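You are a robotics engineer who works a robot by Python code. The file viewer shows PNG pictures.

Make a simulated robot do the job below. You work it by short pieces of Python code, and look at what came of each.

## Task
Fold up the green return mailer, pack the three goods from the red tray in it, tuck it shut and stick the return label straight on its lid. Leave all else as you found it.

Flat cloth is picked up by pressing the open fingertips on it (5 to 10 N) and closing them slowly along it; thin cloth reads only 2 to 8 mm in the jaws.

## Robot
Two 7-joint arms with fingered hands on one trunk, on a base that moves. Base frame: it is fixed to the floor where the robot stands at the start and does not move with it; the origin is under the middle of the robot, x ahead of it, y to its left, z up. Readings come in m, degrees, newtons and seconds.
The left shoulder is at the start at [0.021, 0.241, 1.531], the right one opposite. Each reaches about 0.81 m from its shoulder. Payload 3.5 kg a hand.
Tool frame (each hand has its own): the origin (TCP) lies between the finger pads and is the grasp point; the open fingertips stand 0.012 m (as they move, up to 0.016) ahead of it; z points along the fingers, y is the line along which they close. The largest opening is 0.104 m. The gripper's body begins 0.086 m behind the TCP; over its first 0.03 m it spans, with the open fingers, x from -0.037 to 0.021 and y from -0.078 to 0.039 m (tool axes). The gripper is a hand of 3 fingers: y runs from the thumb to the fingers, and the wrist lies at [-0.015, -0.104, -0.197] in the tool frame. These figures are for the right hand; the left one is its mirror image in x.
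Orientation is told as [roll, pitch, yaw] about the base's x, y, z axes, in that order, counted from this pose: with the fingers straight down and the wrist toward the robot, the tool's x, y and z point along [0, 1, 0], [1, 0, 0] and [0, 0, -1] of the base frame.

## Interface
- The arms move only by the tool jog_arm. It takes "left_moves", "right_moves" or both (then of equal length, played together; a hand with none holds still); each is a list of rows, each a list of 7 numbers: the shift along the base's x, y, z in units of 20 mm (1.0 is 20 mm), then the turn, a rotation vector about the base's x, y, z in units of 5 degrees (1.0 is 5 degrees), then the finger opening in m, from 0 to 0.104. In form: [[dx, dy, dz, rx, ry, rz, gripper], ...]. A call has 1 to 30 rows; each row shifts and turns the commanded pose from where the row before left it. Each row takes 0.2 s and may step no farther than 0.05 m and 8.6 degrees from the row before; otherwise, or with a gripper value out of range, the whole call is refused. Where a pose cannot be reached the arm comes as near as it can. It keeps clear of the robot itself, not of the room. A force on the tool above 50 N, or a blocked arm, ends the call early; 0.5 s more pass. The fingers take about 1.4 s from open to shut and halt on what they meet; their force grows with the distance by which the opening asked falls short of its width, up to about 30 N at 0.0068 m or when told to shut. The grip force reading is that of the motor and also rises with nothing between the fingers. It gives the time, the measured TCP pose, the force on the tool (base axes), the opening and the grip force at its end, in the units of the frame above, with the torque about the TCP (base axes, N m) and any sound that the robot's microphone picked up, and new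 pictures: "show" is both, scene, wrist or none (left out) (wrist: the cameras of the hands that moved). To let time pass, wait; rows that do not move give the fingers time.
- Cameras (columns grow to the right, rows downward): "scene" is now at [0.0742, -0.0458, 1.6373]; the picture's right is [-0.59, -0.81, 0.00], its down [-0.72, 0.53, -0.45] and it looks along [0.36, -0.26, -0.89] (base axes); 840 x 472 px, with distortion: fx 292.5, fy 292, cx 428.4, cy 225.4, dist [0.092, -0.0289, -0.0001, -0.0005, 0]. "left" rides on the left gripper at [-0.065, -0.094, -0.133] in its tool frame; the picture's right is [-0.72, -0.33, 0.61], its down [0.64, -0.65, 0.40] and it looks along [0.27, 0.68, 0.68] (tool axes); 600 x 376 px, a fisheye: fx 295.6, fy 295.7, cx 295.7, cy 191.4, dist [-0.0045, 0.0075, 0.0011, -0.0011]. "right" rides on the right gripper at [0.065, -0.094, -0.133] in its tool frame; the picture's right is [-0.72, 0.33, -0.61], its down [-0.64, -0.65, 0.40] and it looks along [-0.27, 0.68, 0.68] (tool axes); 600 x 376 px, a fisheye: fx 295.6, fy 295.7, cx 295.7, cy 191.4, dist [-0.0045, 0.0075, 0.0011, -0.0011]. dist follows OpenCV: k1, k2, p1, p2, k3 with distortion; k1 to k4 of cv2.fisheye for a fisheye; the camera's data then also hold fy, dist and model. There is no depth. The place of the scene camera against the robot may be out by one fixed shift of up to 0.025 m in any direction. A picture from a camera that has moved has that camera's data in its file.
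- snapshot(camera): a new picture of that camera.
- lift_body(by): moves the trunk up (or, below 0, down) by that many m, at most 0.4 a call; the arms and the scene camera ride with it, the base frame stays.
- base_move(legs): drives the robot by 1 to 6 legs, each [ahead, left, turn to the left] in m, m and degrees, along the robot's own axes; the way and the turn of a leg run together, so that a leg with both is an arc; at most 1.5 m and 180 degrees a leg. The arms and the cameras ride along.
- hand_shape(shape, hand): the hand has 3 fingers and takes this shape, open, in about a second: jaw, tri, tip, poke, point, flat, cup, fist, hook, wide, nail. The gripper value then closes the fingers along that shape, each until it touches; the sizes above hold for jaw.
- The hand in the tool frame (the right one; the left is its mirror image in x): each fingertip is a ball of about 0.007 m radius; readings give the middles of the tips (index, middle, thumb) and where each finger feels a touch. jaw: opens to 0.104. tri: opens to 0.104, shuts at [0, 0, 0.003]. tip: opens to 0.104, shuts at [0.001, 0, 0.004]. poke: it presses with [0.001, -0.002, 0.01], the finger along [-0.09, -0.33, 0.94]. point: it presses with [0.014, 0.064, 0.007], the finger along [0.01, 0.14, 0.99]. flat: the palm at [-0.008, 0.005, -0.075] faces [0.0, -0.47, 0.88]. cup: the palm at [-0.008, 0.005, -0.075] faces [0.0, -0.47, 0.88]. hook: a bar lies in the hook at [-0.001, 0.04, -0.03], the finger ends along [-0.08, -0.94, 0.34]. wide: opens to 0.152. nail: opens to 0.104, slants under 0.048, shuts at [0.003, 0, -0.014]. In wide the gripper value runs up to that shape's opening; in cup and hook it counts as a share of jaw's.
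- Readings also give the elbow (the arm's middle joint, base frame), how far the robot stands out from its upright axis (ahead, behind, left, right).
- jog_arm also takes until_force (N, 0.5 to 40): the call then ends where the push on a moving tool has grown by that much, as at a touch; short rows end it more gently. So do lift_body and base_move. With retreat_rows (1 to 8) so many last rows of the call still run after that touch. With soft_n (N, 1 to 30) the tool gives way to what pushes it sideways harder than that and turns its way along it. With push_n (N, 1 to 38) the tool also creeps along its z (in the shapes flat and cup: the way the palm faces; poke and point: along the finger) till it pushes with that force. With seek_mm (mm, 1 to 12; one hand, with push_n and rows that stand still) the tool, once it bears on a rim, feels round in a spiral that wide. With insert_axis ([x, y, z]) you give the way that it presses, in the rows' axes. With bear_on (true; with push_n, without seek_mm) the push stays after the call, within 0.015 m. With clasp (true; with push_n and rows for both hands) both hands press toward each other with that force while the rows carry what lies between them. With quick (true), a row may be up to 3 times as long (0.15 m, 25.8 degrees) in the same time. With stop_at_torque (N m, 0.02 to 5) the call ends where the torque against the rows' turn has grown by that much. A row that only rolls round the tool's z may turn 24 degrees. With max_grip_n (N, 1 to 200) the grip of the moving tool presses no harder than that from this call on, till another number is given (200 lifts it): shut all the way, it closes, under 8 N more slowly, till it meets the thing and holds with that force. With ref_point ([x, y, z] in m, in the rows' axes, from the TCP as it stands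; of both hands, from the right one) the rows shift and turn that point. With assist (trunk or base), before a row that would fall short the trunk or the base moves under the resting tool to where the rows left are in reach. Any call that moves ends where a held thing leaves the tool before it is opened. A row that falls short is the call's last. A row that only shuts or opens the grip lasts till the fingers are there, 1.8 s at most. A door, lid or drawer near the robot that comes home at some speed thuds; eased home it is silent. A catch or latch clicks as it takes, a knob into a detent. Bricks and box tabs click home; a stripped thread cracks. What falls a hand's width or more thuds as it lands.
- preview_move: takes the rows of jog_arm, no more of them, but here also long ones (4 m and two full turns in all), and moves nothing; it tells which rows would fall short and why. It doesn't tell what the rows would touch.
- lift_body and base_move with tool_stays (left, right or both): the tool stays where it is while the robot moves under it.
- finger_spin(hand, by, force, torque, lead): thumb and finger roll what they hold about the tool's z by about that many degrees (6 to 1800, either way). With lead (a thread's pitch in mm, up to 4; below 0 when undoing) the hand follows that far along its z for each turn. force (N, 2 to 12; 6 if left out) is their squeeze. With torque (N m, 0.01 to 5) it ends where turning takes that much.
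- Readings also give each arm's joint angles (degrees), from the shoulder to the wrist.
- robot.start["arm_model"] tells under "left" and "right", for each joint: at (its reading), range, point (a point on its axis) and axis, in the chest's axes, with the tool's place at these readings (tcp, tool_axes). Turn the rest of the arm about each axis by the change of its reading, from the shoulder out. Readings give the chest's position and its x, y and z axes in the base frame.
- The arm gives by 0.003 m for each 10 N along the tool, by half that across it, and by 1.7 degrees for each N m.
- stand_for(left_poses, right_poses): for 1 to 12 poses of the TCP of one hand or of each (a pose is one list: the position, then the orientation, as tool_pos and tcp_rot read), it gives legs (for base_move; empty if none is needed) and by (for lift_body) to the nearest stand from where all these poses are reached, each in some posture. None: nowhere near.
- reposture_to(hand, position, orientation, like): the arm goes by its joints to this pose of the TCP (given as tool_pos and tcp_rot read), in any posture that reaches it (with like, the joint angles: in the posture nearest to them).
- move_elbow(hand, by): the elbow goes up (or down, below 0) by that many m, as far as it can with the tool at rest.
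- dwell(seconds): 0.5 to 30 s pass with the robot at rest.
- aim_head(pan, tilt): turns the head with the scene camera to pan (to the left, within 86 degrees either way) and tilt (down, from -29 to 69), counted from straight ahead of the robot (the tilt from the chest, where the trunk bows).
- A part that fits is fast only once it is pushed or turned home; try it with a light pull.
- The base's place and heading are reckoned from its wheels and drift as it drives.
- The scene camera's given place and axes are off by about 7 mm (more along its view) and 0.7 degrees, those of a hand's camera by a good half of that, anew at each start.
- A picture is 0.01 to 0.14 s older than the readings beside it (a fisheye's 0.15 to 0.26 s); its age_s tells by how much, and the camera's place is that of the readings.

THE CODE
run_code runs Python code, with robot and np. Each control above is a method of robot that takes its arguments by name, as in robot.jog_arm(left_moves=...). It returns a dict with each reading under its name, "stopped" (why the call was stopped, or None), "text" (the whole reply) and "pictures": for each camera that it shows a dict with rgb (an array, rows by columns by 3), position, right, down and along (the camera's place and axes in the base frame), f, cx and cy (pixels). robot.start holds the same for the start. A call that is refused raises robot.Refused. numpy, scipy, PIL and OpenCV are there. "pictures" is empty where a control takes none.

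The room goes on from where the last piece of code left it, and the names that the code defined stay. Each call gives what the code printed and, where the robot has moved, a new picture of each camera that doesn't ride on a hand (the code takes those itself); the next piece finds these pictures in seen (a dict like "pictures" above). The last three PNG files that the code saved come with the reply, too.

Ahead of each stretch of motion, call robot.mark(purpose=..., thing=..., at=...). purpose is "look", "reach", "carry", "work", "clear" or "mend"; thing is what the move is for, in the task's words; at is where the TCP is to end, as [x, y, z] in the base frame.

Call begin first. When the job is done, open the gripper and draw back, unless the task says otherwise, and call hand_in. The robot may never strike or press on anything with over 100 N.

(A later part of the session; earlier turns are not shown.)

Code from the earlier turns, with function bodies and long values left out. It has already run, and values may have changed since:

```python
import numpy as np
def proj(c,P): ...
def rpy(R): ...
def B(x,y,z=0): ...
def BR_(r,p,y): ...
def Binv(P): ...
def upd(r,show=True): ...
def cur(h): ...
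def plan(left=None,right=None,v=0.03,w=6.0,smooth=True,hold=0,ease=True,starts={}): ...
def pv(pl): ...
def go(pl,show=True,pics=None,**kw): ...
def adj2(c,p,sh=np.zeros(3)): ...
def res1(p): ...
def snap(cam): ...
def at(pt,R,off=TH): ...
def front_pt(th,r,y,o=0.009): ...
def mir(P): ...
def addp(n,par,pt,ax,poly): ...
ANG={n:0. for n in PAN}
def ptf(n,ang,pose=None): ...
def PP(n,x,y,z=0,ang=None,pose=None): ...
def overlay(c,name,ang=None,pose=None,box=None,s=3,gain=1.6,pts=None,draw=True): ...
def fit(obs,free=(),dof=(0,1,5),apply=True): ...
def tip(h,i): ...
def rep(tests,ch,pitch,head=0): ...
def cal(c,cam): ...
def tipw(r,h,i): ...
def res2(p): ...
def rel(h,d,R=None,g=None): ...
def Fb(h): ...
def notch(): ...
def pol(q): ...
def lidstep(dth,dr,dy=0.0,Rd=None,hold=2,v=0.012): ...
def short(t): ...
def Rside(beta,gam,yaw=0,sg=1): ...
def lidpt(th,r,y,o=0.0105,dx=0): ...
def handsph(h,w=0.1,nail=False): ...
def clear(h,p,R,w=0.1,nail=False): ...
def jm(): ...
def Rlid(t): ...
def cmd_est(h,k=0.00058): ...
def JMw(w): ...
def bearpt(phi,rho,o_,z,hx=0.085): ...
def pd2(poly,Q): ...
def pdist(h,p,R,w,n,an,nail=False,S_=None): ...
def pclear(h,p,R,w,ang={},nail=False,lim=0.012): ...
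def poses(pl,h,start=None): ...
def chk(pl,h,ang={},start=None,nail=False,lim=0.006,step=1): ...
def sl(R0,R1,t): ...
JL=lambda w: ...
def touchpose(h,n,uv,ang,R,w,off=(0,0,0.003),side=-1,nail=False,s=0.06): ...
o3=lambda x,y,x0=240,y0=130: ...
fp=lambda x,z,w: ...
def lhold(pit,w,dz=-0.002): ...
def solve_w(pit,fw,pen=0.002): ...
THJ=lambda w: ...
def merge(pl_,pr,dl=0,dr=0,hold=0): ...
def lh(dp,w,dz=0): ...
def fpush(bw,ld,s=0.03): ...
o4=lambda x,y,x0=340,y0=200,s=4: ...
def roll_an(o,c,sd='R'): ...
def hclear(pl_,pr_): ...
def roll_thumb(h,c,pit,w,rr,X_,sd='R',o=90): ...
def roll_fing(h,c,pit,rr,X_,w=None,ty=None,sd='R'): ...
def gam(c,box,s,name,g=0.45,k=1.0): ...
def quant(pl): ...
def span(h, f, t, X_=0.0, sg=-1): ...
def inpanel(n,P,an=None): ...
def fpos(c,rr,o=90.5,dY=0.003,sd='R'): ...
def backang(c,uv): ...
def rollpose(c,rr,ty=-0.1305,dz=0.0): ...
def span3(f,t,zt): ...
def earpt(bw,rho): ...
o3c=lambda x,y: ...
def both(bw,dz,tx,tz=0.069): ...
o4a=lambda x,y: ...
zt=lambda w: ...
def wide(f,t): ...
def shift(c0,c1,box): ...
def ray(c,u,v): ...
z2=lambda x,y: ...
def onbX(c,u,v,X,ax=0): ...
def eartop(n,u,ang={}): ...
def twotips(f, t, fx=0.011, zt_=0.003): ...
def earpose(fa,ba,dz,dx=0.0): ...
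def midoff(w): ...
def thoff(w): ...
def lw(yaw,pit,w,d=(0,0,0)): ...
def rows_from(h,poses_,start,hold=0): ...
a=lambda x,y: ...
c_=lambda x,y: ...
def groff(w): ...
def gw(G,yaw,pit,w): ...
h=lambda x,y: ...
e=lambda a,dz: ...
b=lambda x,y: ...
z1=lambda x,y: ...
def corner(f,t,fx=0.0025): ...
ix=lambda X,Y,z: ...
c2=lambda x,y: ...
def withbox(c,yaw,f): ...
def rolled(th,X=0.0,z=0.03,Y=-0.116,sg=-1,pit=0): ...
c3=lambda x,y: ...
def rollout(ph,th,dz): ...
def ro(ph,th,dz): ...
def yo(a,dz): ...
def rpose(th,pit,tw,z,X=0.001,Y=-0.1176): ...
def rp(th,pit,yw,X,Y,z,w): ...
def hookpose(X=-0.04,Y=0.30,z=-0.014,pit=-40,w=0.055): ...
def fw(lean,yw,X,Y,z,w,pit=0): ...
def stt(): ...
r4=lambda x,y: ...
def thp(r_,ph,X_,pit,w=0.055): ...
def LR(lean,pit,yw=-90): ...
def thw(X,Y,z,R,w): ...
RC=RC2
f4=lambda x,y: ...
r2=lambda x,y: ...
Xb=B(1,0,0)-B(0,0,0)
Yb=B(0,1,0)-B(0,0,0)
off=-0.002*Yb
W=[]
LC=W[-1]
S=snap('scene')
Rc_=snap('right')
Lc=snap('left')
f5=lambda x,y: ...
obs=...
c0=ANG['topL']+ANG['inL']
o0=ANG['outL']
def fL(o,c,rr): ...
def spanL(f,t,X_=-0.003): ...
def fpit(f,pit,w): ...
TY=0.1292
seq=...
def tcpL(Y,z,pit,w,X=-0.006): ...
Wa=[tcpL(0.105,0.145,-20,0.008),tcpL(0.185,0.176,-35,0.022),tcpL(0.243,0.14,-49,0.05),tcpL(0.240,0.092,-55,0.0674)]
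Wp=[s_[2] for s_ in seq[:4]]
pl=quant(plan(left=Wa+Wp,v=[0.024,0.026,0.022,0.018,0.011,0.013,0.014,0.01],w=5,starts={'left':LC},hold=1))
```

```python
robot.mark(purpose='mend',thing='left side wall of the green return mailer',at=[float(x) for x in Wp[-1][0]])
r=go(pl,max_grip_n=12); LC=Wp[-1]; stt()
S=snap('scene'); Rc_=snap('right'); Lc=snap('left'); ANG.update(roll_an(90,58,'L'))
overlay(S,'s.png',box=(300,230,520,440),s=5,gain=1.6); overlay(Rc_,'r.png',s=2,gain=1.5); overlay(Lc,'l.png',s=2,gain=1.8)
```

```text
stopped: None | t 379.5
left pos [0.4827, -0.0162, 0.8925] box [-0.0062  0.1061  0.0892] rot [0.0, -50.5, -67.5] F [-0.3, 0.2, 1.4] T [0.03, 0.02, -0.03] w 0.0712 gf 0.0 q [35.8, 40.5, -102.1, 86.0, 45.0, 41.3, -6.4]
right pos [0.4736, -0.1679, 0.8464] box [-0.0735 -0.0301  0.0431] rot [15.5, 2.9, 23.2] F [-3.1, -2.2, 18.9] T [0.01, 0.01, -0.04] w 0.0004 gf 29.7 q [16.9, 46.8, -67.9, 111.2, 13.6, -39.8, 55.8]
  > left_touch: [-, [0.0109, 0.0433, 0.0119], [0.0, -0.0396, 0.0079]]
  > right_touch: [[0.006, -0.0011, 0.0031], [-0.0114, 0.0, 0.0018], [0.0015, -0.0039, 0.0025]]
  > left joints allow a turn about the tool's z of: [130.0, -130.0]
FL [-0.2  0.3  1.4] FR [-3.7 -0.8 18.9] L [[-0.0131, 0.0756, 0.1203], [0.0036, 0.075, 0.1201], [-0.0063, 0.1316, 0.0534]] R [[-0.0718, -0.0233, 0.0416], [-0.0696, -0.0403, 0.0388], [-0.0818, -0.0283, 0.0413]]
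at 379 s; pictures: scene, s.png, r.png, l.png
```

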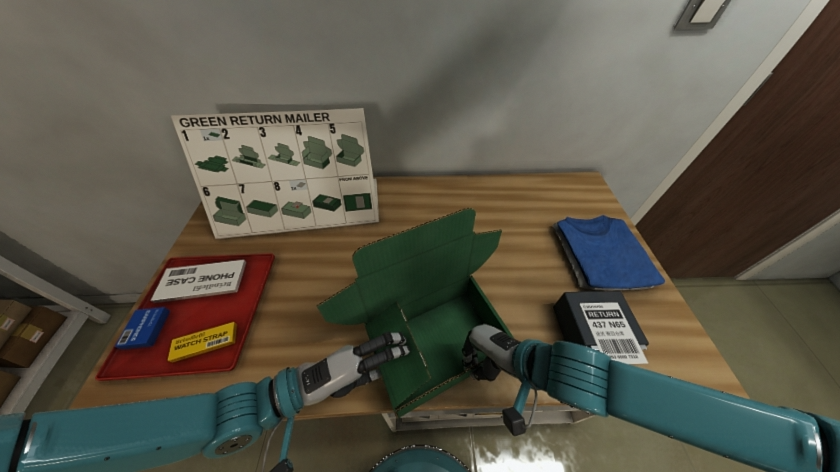

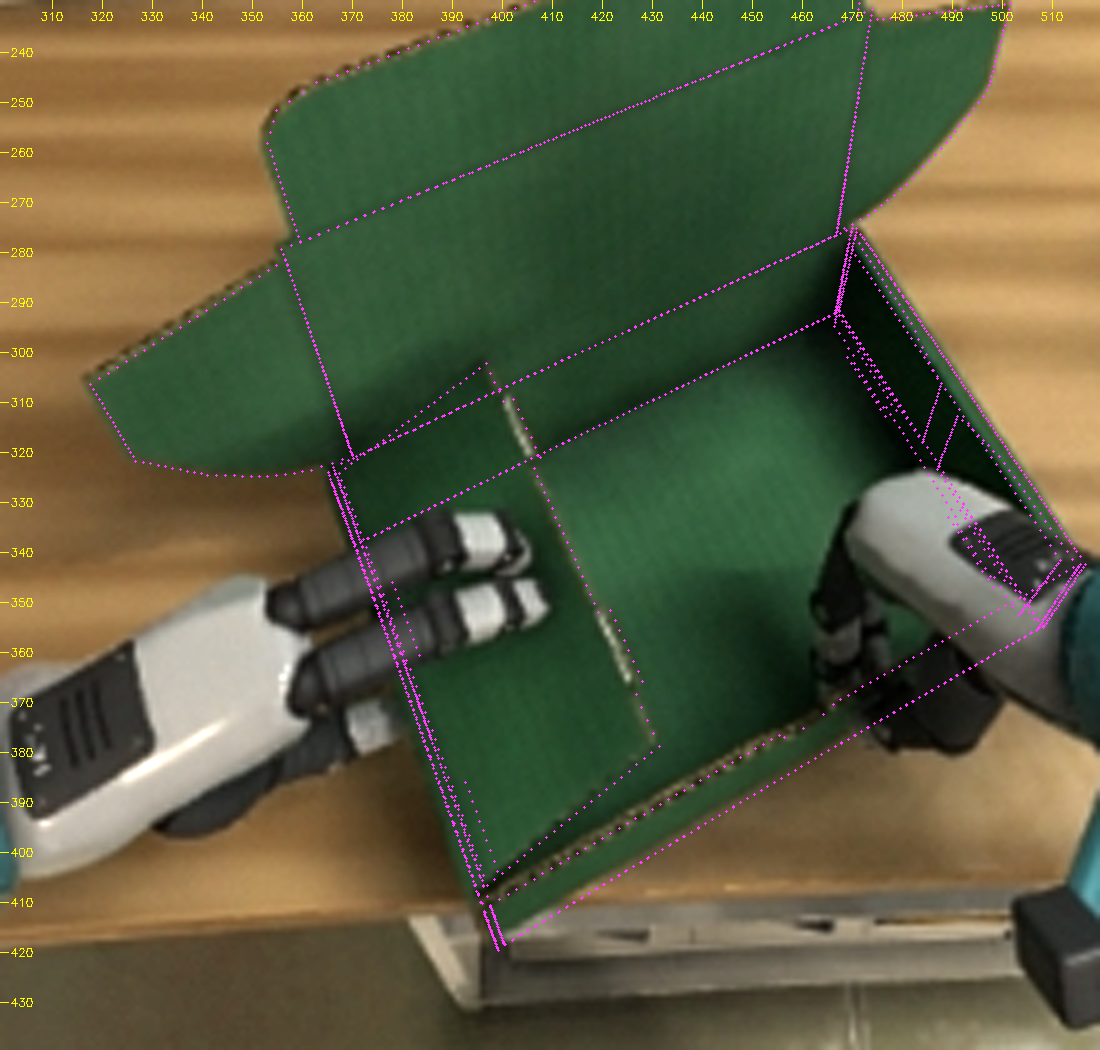

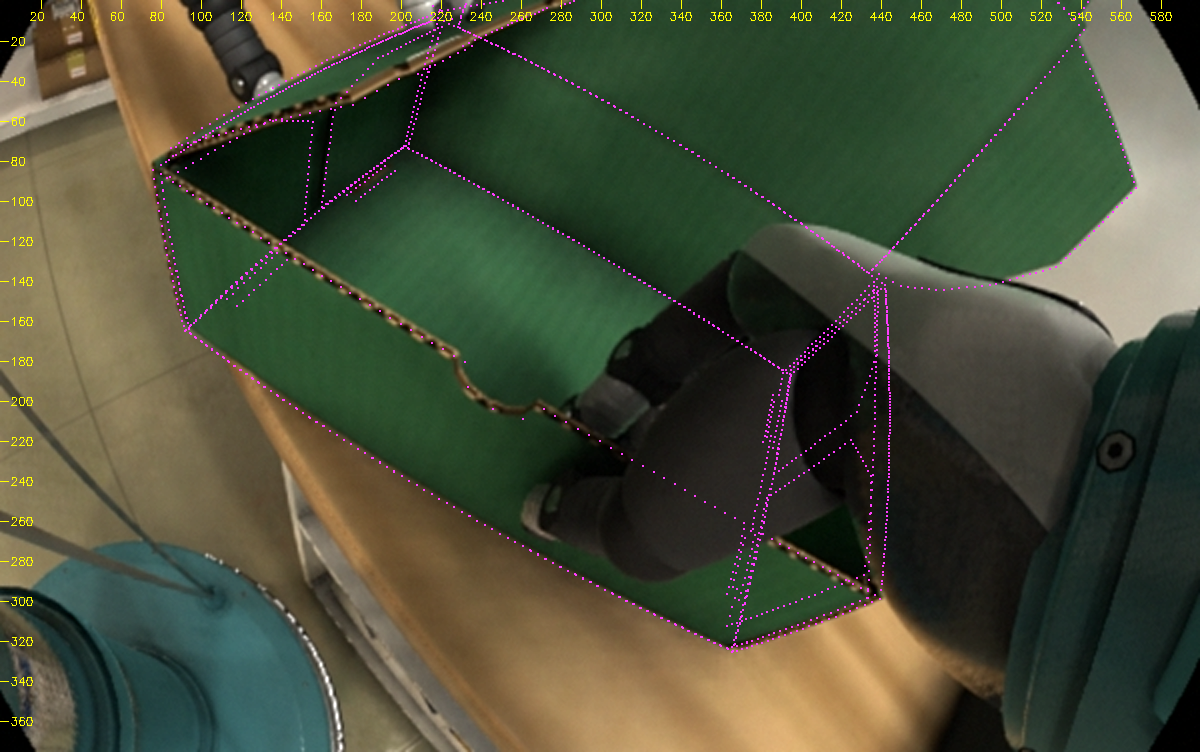

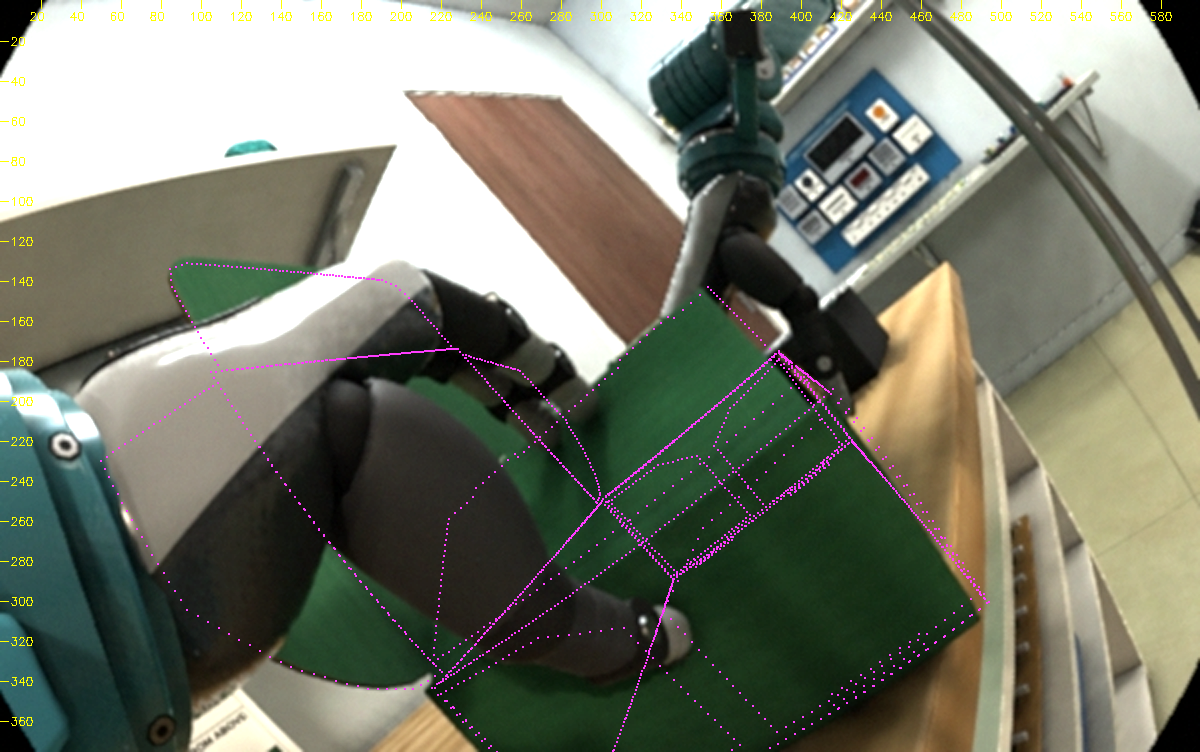

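```python
Wp=[s_[2] for s_ in seq[4:7]]
plL=plan(left=Wp,v=0.007,w=3.2,starts={'left':LC})
RC2=(RC[0]-0.0012*Xb,RC[1],0.0); plR=plan(right=[RC2],v=0.0005,starts={'right':RC})
pl=quant(merge(plL,plR,hold=1)); print(np.round([x[6] for x in pl['left_moves']],4))
robot.mark(purpose='work',thing='left inner wall of the green return mailer',at=[float(x) for x in seq[-1][2][0]])
r=go({'left_moves':pl['left_moves'],'right_moves':pl['right_moves']}); LC=Wp[-1]; RC=RC2; stt()
S=snap('scene'); Rc_=snap('right'); Lc=snap('left'); ANG.update(roll_an(90,125,'L'))
overlay(S,'s.png',box=(300,230,520,440),s=5,gain=1.6); overlay(Rc_,'r.png',box=(0,0,300,200),s=4,gain=1.8); overlay(Lc,'l.png',s=2,gain=1.8)
```

```text
[0.0715 0.0715 0.0715 0.0715 0.0715 0.0652 0.0652 0.0652 0.0621 0.0589
 0.0542 0.0542 0.0542]
stopped: None | t 382.6
left pos [0.4848, -0.0221, 0.8555] box [-0.0066  0.0999  0.0522] rot [0.0, -16.2, -67.3] F [-0.2, 1.7, 5.0] T [0.07, 0.0, 0.0] w 0.0519 gf 1.6 q [17.4, 35.9, -64.9, 101.1, 46.3, -23.8, -20.5]
right pos [0.4736, -0.168, 0.8464] box [-0.0735 -0.0302  0.0431] rot [15.3, 3.4, 23.1] F [-0.9, -0.5, 16.8] T [0.09, 0.03, -0.04] w 0.0004 gf 30.1 q [17.1, 46.7, -68.0, 111.3, 13.8, -40.3, 55.6]
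  > left_touch: [[-0.0064, 0.0283, 0.0078], [0.0122, 0.032, 0.0119], [0.0002, -0.0278, 0.0046]]
  > right_touch: [[0.0066, -0.0001, 0.0028], [-0.0101, 0.0003, 0.0015], [0.0007, -0.0035, 0.0022]]
  > left joints allow a turn about the tool's z of: [250.0, -50.0]
  > right joints allow a turn about the tool's z of: [110.0, -30.0]
FL [0.5 1.6 5. ] FR [-1.  -0.1 16.8] L [[-0.0128, 0.0685, 0.0567], [0.0047, 0.0661, 0.0576], [-0.0064, 0.1325, 0.0399]] R [[-0.0719, -0.0234, 0.0415], [-0.0697, -0.0404, 0.0388], [-0.0819, -0.0284, 0.0414]]
at 383 s; pictures: scene, s.png, r.png, l.png
```

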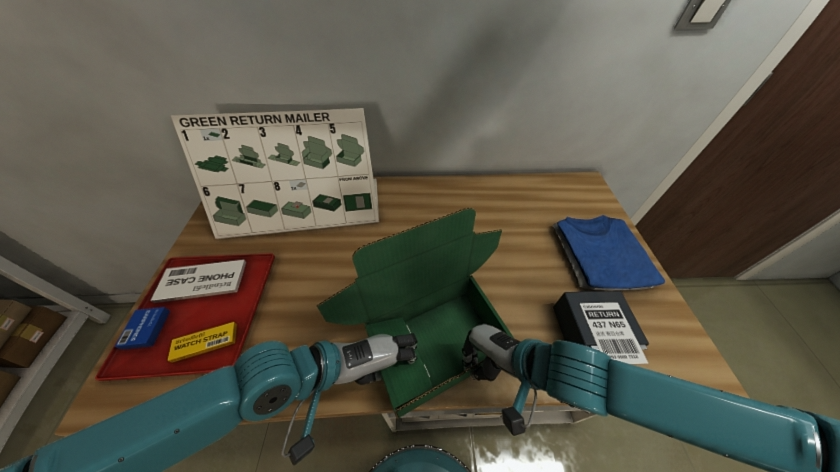

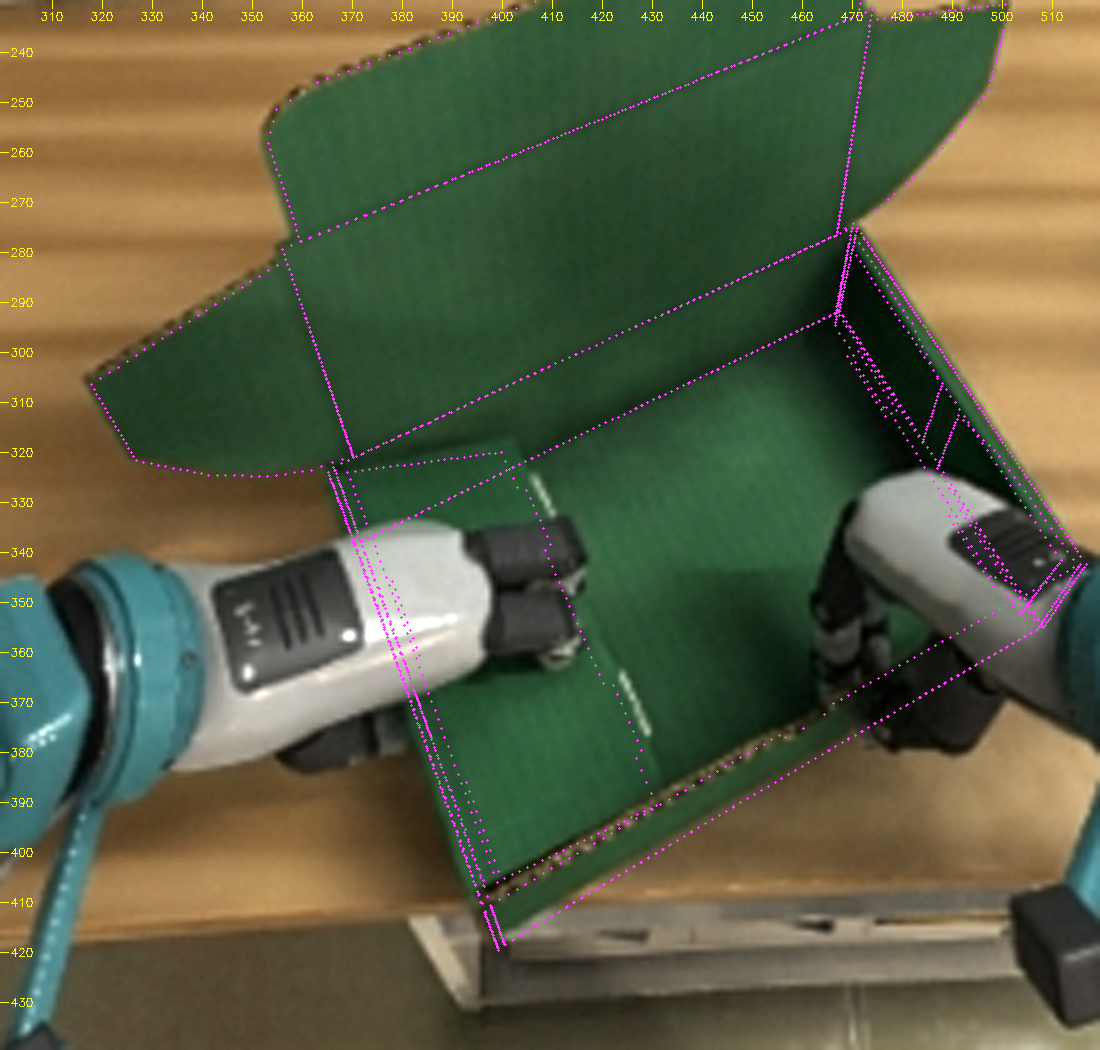

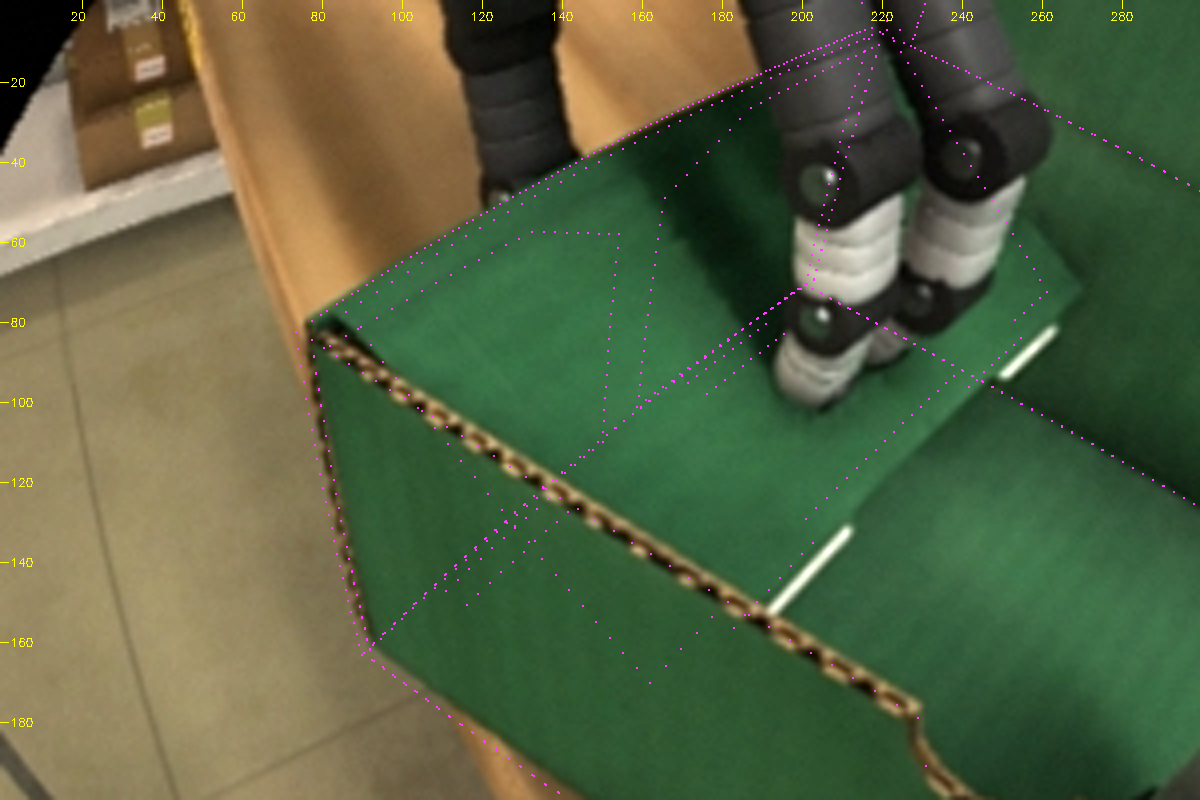

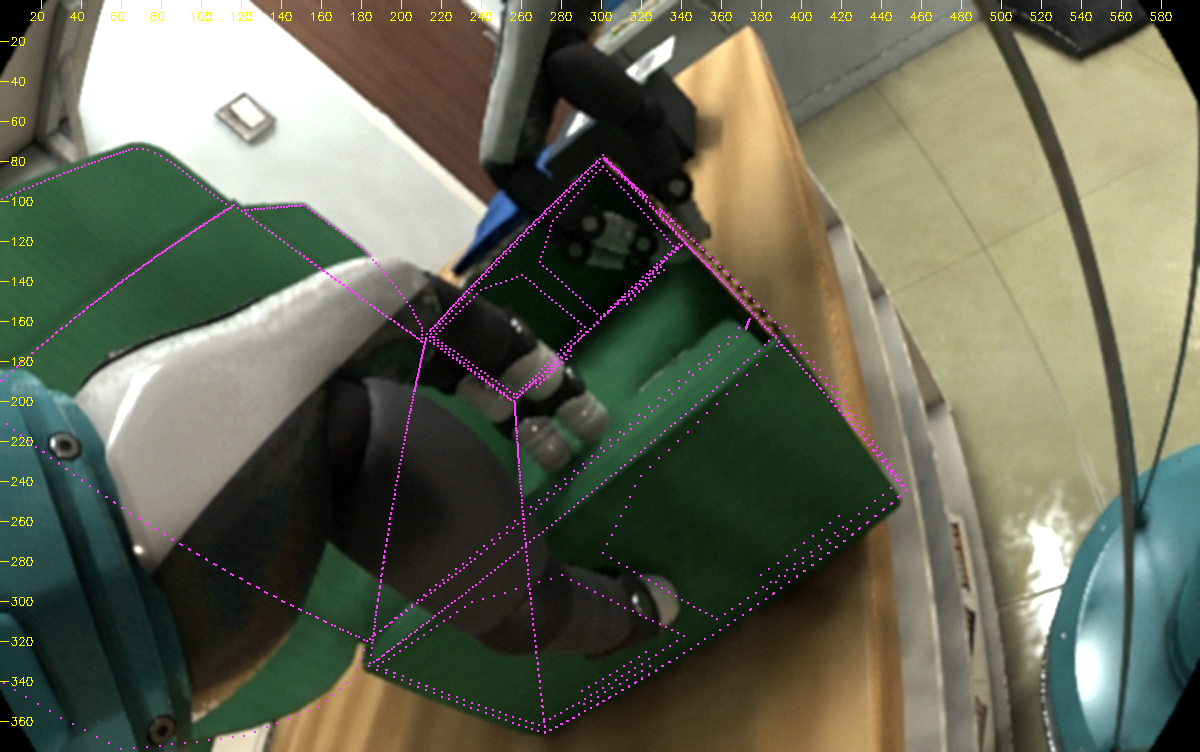

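```python
TY=0.128
Wp=[spanL(fL(90,138,0.052),(TY,0.036)),spanL(fL(90,153,0.052),(TY,0.032)),spanL(fL(90,168,0.051),(TY,0.029)),spanL(fL(90,179,0.051),(TY+0.001,0.028))]
for p,R,w in Wp: print(np.round(Binv(p),4),np.round(rpy(R)),round(w,4))
pl=quant(plan(left=Wp,v=0.003,w=2.0,starts={'left':LC},hold=1)); print(np.round([x[6] for x in pl['left_moves']],4))
r=go(pl,max_grip_n=14); LC=Wp[-1]; stt()
S=snap('scene'); Rc_=snap('right'); Lc=snap('left'); ANG.update(roll_an(90,178,'L'))
overlay(S,'s.png',box=(300,230,520,440),s=5,gain=1.6); overlay(Rc_,'r.png',box=(0,0,300,200),s=4,gain=1.8); overlay(Lc,'l.png',s=2,gain=1.8)
```

```text
[-0.0058  0.1001  0.0446] [ -0. -13. -67.] 0.0443
[-0.0058  0.1046  0.0374] [  0.  -8. -67.] 0.0339
[-0.0058  0.1105  0.0325] [  0.  -5. -67.] 0.0216
[-0.0058  0.1155  0.0302] [  0.  -1. -67.] 0.0131
[0.0542 0.0483 0.0445 0.0409 0.0372 0.0336 0.0288 0.024  0.0195 0.0131
 0.0131 0.0131]
stopped: stopped in row 12 (left hand): the held thing left the tool; the commanded pose is now the measured one | t 385.3
left pos [0.4794, -0.0085, 0.8334] box [-0.0063  0.1145  0.0301] rot [-0.4, -2.0, -67.4] F [0.1, -0.7, 1.2] T [-0.02, 0.01, 0.01] w 0.0281 gf 12.4 q [17.4, 30.9, -61.9, 100.4, 37.3, -42.6, -14.0]
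right pos [0.4734, -0.1679, 0.8473] box [-0.0737 -0.0301  0.044 ] rot [15.4, 3.3, 23.1] F [0.0, 0.0, 1.8] T [0.01, -0.05, 0.01] w 0.0 gf 30.2 q [16.8, 46.8, -67.8, 111.6, 13.6, -40.3, 55.8]
  > left_touch: [[-0.0056, 0.0146, 0.0049], [0.0104, 0.0152, 0.0055], [-0.0008, -0.0113, 0.0021]]
  > right_touch: [[0.0061, -0.0004, 0.0032], [-0.0102, 0.0001, 0.0017], [0.0007, -0.0039, 0.002]]
  > left joints allow a turn about the tool's z of: [210.0, -70.0]
  > stopped in row 12 (left hand): the held thing left the tool; the commanded pose is now the measured one
FL [-0.2 -0.7  1.2] FR [0.  0.  1.8] L [[-0.0123, 0.0938, 0.0277], [0.0044, 0.0944, 0.0278], [-0.0073, 0.131, 0.0277]] R [[-0.0691, -0.0243, 0.0424], [-0.0686, -0.0395, 0.0381], [-0.082, -0.0283, 0.0423]]
at 385 s; pictures: scene, s.png, r.png, l.png
```

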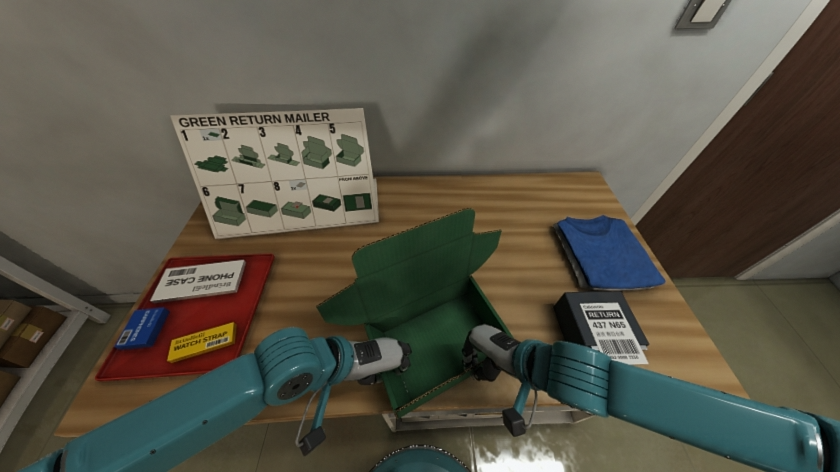

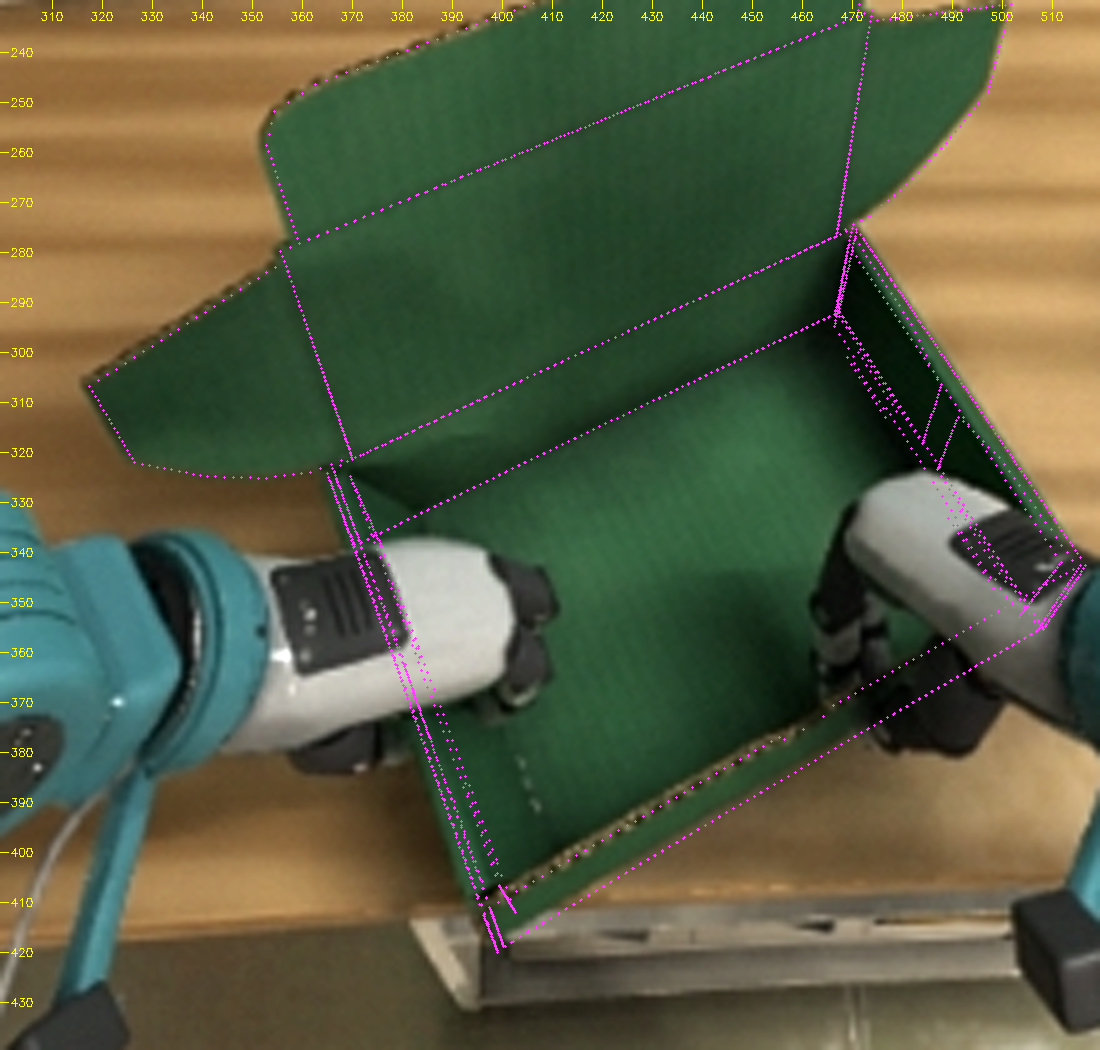

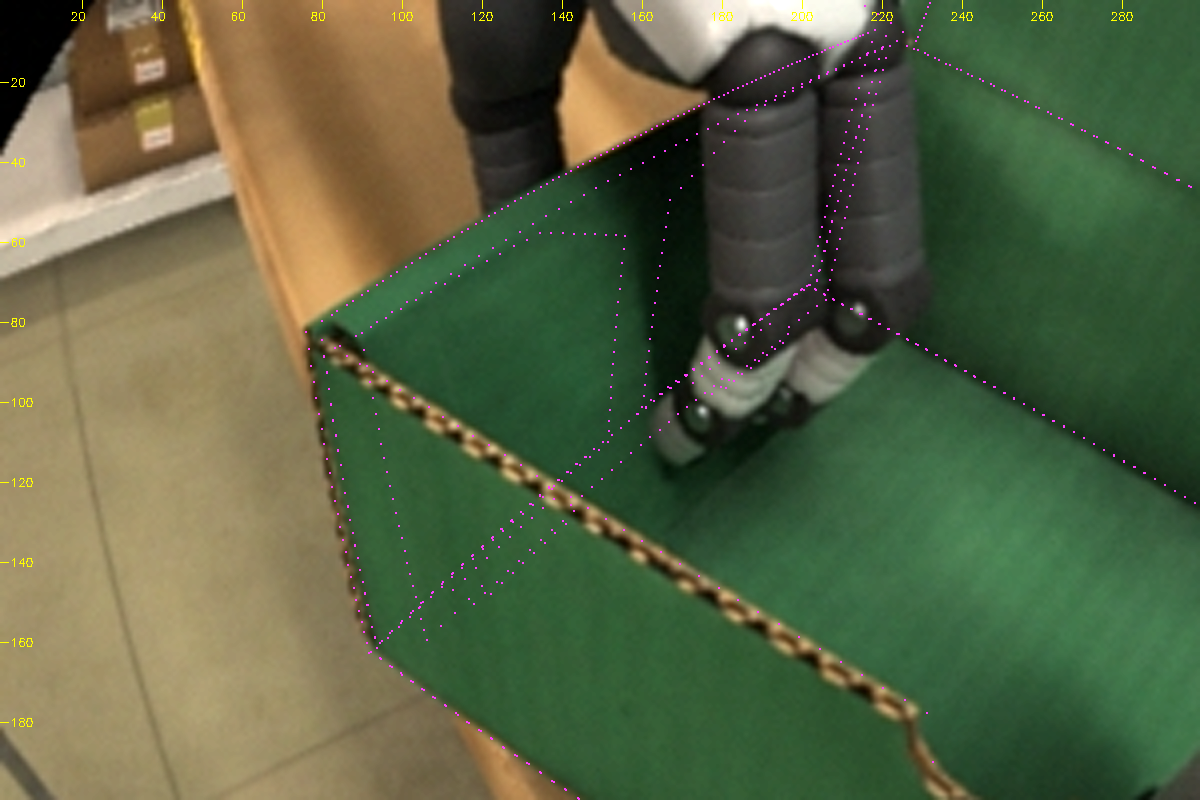

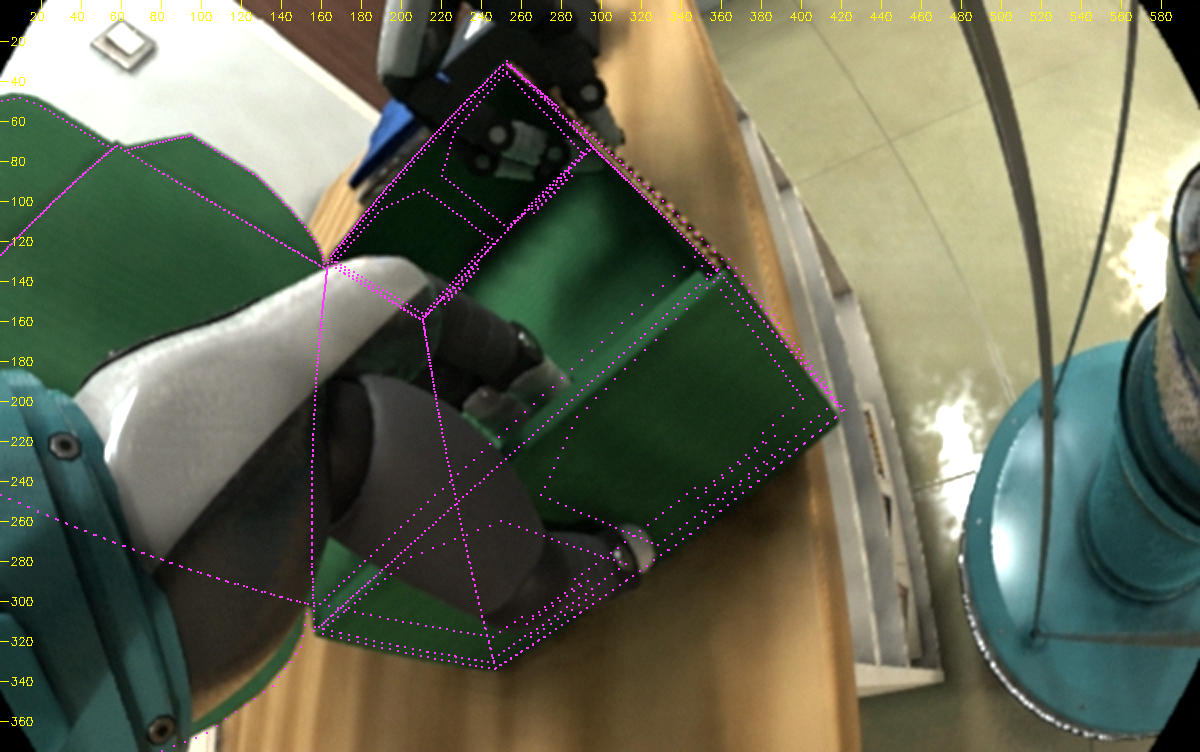

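```python
r=upd(robot.dwell(seconds=0.5)); stt()
S=snap('scene'); Rc_=snap('right'); Lc=snap('left')
gam(Rc_,(60,50,240,170),6,'r.png',0.6,1.8); gam(Lc,(320,110,400,170),12,'l.png',0.6,1.8); gam(S,(360,310,440,425),9,'s.png',0.6,1.8)
for al in (50,70,90):
  for c in (160,166,172):
    an={'topL':al,'inL':c-al,'outL':90}
    print(al,c,inpanel('inL',tip('left',0)+off*-1,an),np.round(Binv(PP('inL',0,0.284,ang=an)),4),'R',[np.round((proj(Rc_,PP('inL',x,y,ang=an))[0]-[60,50]+.5)*6).tolist() for x,y in [(-0.074,0.2065),(0.0,0.28)]],'S',[np.round((proj(S,PP('inL',x,0.284,ang=an))[0]-[360,310]+.5)*9).tolist() for x in (-0.053,-0.029)])
```

```text
stopped: None | t 385.9
left pos [0.4793, -0.0086, 0.8339] box [-0.0064  0.1145  0.0306] rot [-0.4, -2.1, -67.5] F [-0.2, 0.1, 1.5] T [-0.07, -0.03, 0.0] w 0.024 gf 13.8 q [17.3, 30.9, -61.9, 100.5, 37.2, -42.5, -14.0]
right pos [0.4734, -0.1679, 0.8473] box [-0.0737 -0.0301  0.044 ] rot [15.4, 3.3, 23.1] F [0.4, 0.1, 2.1] T [0.01, -0.02, 0.0] w 0.0 gf 29.9 q [16.8, 46.8, -67.8, 111.6, 13.6, -40.3, 55.7]
  > left_mean force: [0.14, -0.49, 0.47]
  > left_touch: [[-0.0062, 0.0147, 0.0051], [0.0111, 0.0155, 0.005], [0.0005, -0.0114, 0.0015]]
  > right_mean force: [-0.44, 0.13, 2.04]
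  > right_touch: [[0.0058, 0.0005, 0.0022], [-0.011, 0.0004, 0.002], [0.0018, -0.0029, 0.002]]
FL [-0.1 -0.5  0.5] FR [-0.4  0.3  2. ] L [[-0.0127, 0.0955, 0.0275], [0.0044, 0.0941, 0.0277], [-0.0064, 0.1304, 0.0278]] R [[-0.0691, -0.0243, 0.0424], [-0.0686, -0.0395, 0.0381], [-0.082, -0.0283, 0.0423]]
50 160 [-0.0127  0.2642  0.0016] [0.     0.0892 0.0095] R [[167.0, 153.0], [729.0, 373.0]] S [[450.0, 761.0], [404.0, 643.0]]
50 166 [-0.0127  0.2641 -0.0045] [0.     0.097  0.0071] R [[167.0, 153.0], [688.0, 362.0]] S [[416.0, 783.0], [371.0, 664.0]]
50 172 [-0.0127  0.2633 -0.0105] [-0.      0.105   0.0056] R [[167.0, 153.0], [647.0, 346.0]] S [[381.0, 805.0], [337.0, 686.0]]
70 160 [-0.0127  0.2617  0.002 ] [0.     0.0879 0.0072] R [[177.0, 176.0], [735.0, 389.0]] S [[456.0, 760.0], [410.0, 642.0]]
70 166 [-0.0127  0.2616 -0.0038] [0.     0.0957 0.0049] R [[177.0, 176.0], [693.0, 377.0]] S [[422.0, 782.0], [377.0, 664.0]]
70 172 [-0.0127  0.2609 -0.0095] [0.     0.1037 0.0033] R [[177.0, 176.0], [653.0, 361.0]] S [[387.0, 804.0], [343.0, 685.0]]
90 160 [-0.0127  0.2591  0.0016] [0.     0.0875 0.0047] R [[181.0, 199.0], [735.0, 403.0]] S [[458.0, 761.0], [412.0, 644.0]]
90 166 [-0.0127  0.259  -0.004 ] [0.     0.0953 0.0023] R [[181.0, 199.0], [694.0, 391.0]] S [[425.0, 784.0], [380.0, 666.0]]
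90 172 [-0.0127  0.2583 -0.0094] [0.     0.1032 0.0008] R [[181.0, 199.0], [654.0, 375.0]] S [[390.0, 806.0], [346.0, 687.0]]
at 386 s; pictures: scene, r.png, l.png, s.png
```

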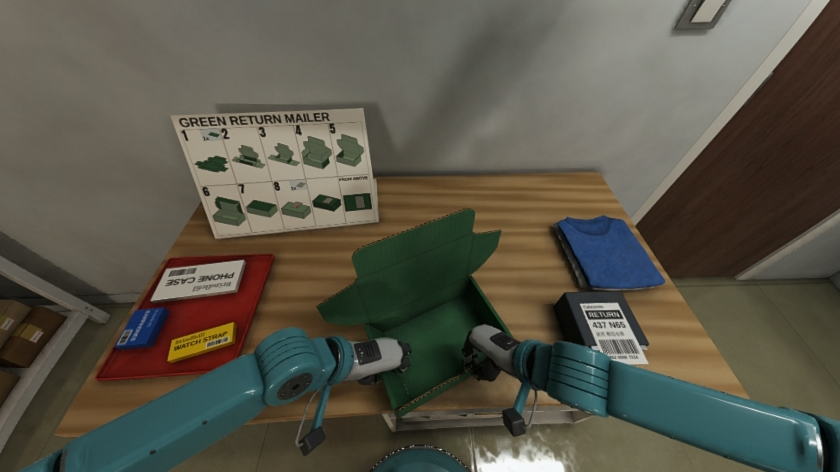

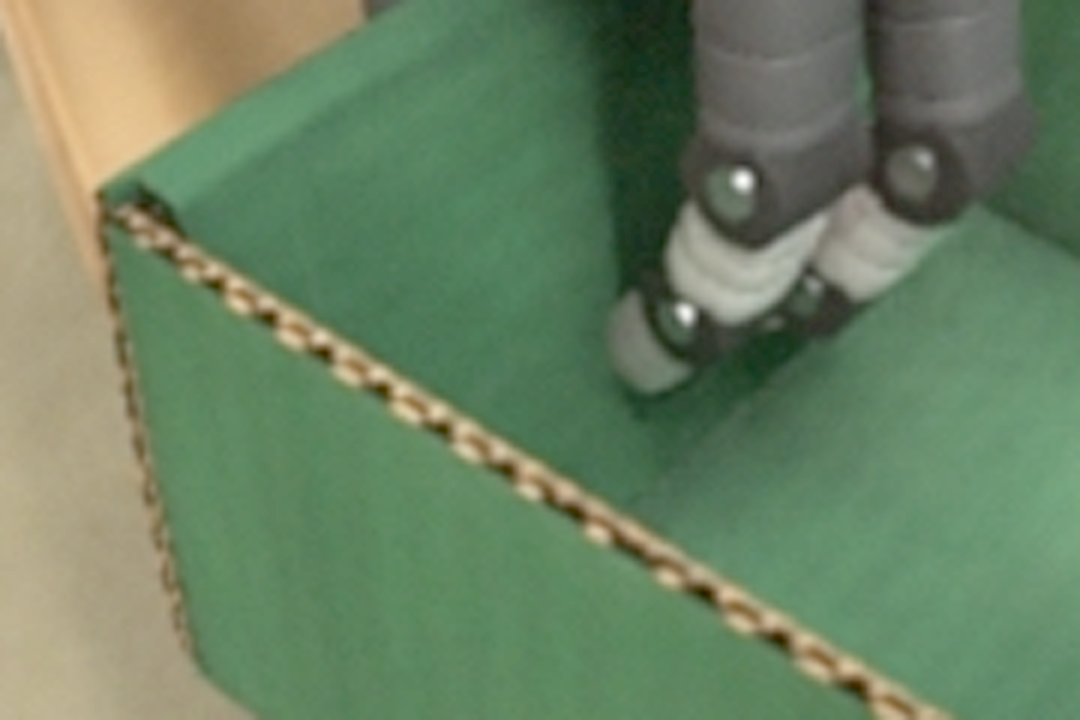

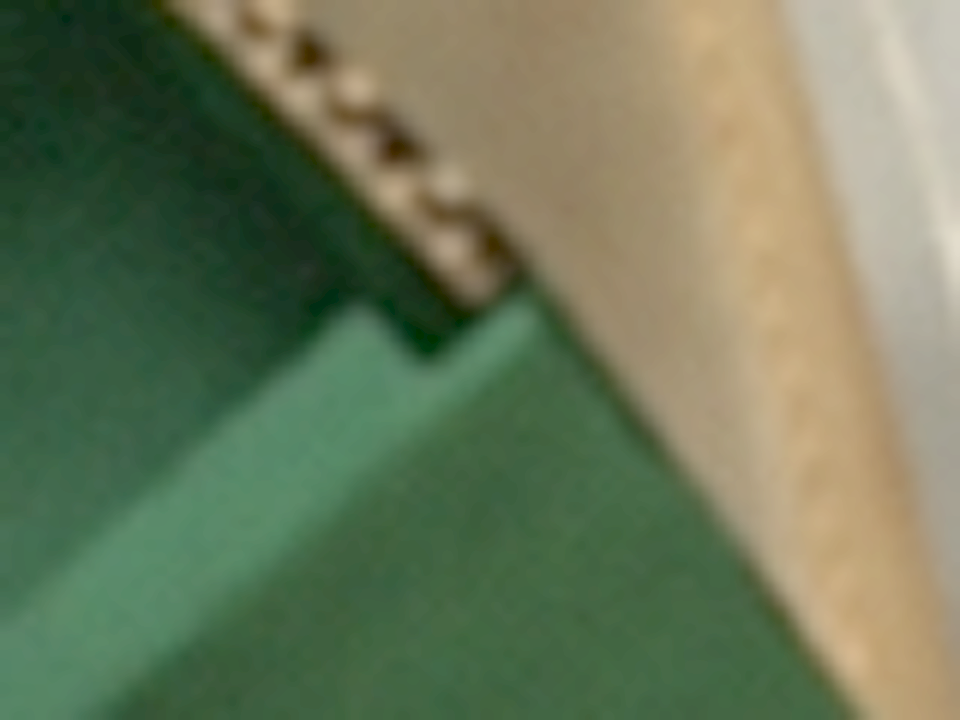

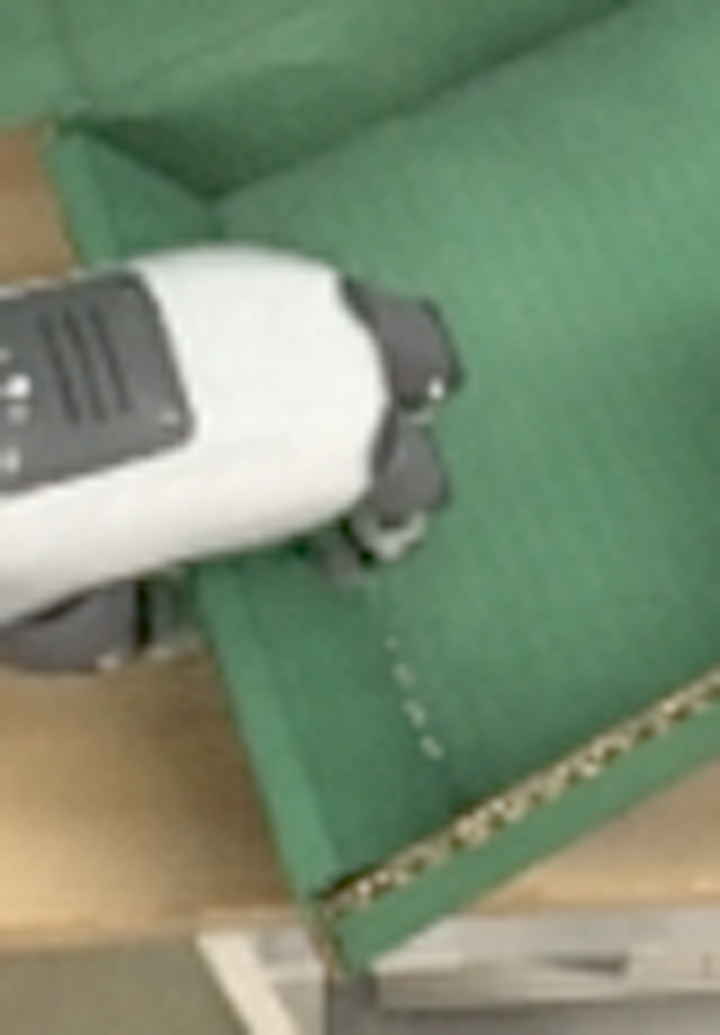

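```python
pL,RL=cur('left'); pR,RR=cur('right')
RC=(pR+[0,0,-0.0065]+0.0003*Xb,RR,0.0)
WL=[(B(-0.0064,0.1150,0.0318),BR_(0,-5,-90),0.0131),(B(-0.0064,0.1170,0.0325),BR_(0,-7,-90),0.006),(B(-0.0064,0.1185,0.0322),BR_(0,-6,-90),0.0)]
plL=rows_from('left',[(pL,RL,0.0131)]+WL,(pL,RL),hold=3)
plR=rows_from('right',[(pR+[0,0,-0.004],RR,0.0),RC],(pR,RR),hold=5)
r=go({**plL,**plR},max_grip_n=30); LC=WL[-1]; stt()
S=snap('scene'); Rc_=snap('right'); Lc=snap('left')
gam(Rc_,(60,50,240,170),6,'r.png',0.6,1.8); gam(Lc,(320,110,400,170),12,'l.png',0.6,1.8); gam(S,(360,310,440,425),9,'s.png',0.6,1.8)
```

```text
stopped: None | t 387.7
left pos [0.4776, -0.0005, 0.834] box [-0.0048  0.1226  0.0307] rot [0.3, -5.5, -66.9] F [1.5, 5.7, -0.1] T [0.1, -0.02, 0.09] w 0.0116 gf 30.2 q [15.7, 33.3, -61.6, 100.8, 38.5, -36.7, -15.8]
right pos [0.4751, -0.1666, 0.8461] box [-0.0716 -0.0295  0.0428] rot [15.6, 2.9, 23.3] F [-2.1, -3.7, 15.3] T [0.02, -0.01, 0.03] w 0.0003 gf 30.5 q [17.0, 46.5, -67.8, 110.8, 13.8, -39.7, 55.4]
  > left_mean force: [0.49, 4.53, 0.04]
  > left_touch: [[-0.0094, 0.0051, 0.0021], [0.0104, 0.0047, 0.0015], [-0.0009, -0.004, 0.0019]]
  > right_mean force: [-2.0, -2.73, 15.18]
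  > right_touch: [[0.0061, -0.0013, 0.0024], [-0.0106, 0.0, 0.0015], [0.0009, -0.0039, 0.0025]]
  > left joints allow a turn about the tool's z of: [230.0, -60.0]
  > right joints allow a turn about the tool's z of: [110.0, -30.0]
FL [2.2 4.  0. ] FR [-2.9 -1.7 15.2] L [[-0.0142, 0.1136, 0.0285], [0.0058, 0.1128, 0.0294], [-0.0061, 0.1319, 0.0292]] R [[-0.068, -0.0236, 0.0412], [-0.0676, -0.0392, 0.0392], [-0.0799, -0.0277, 0.041]]
at 388 s; pictures: scene, r.png, l.png, s.png
```

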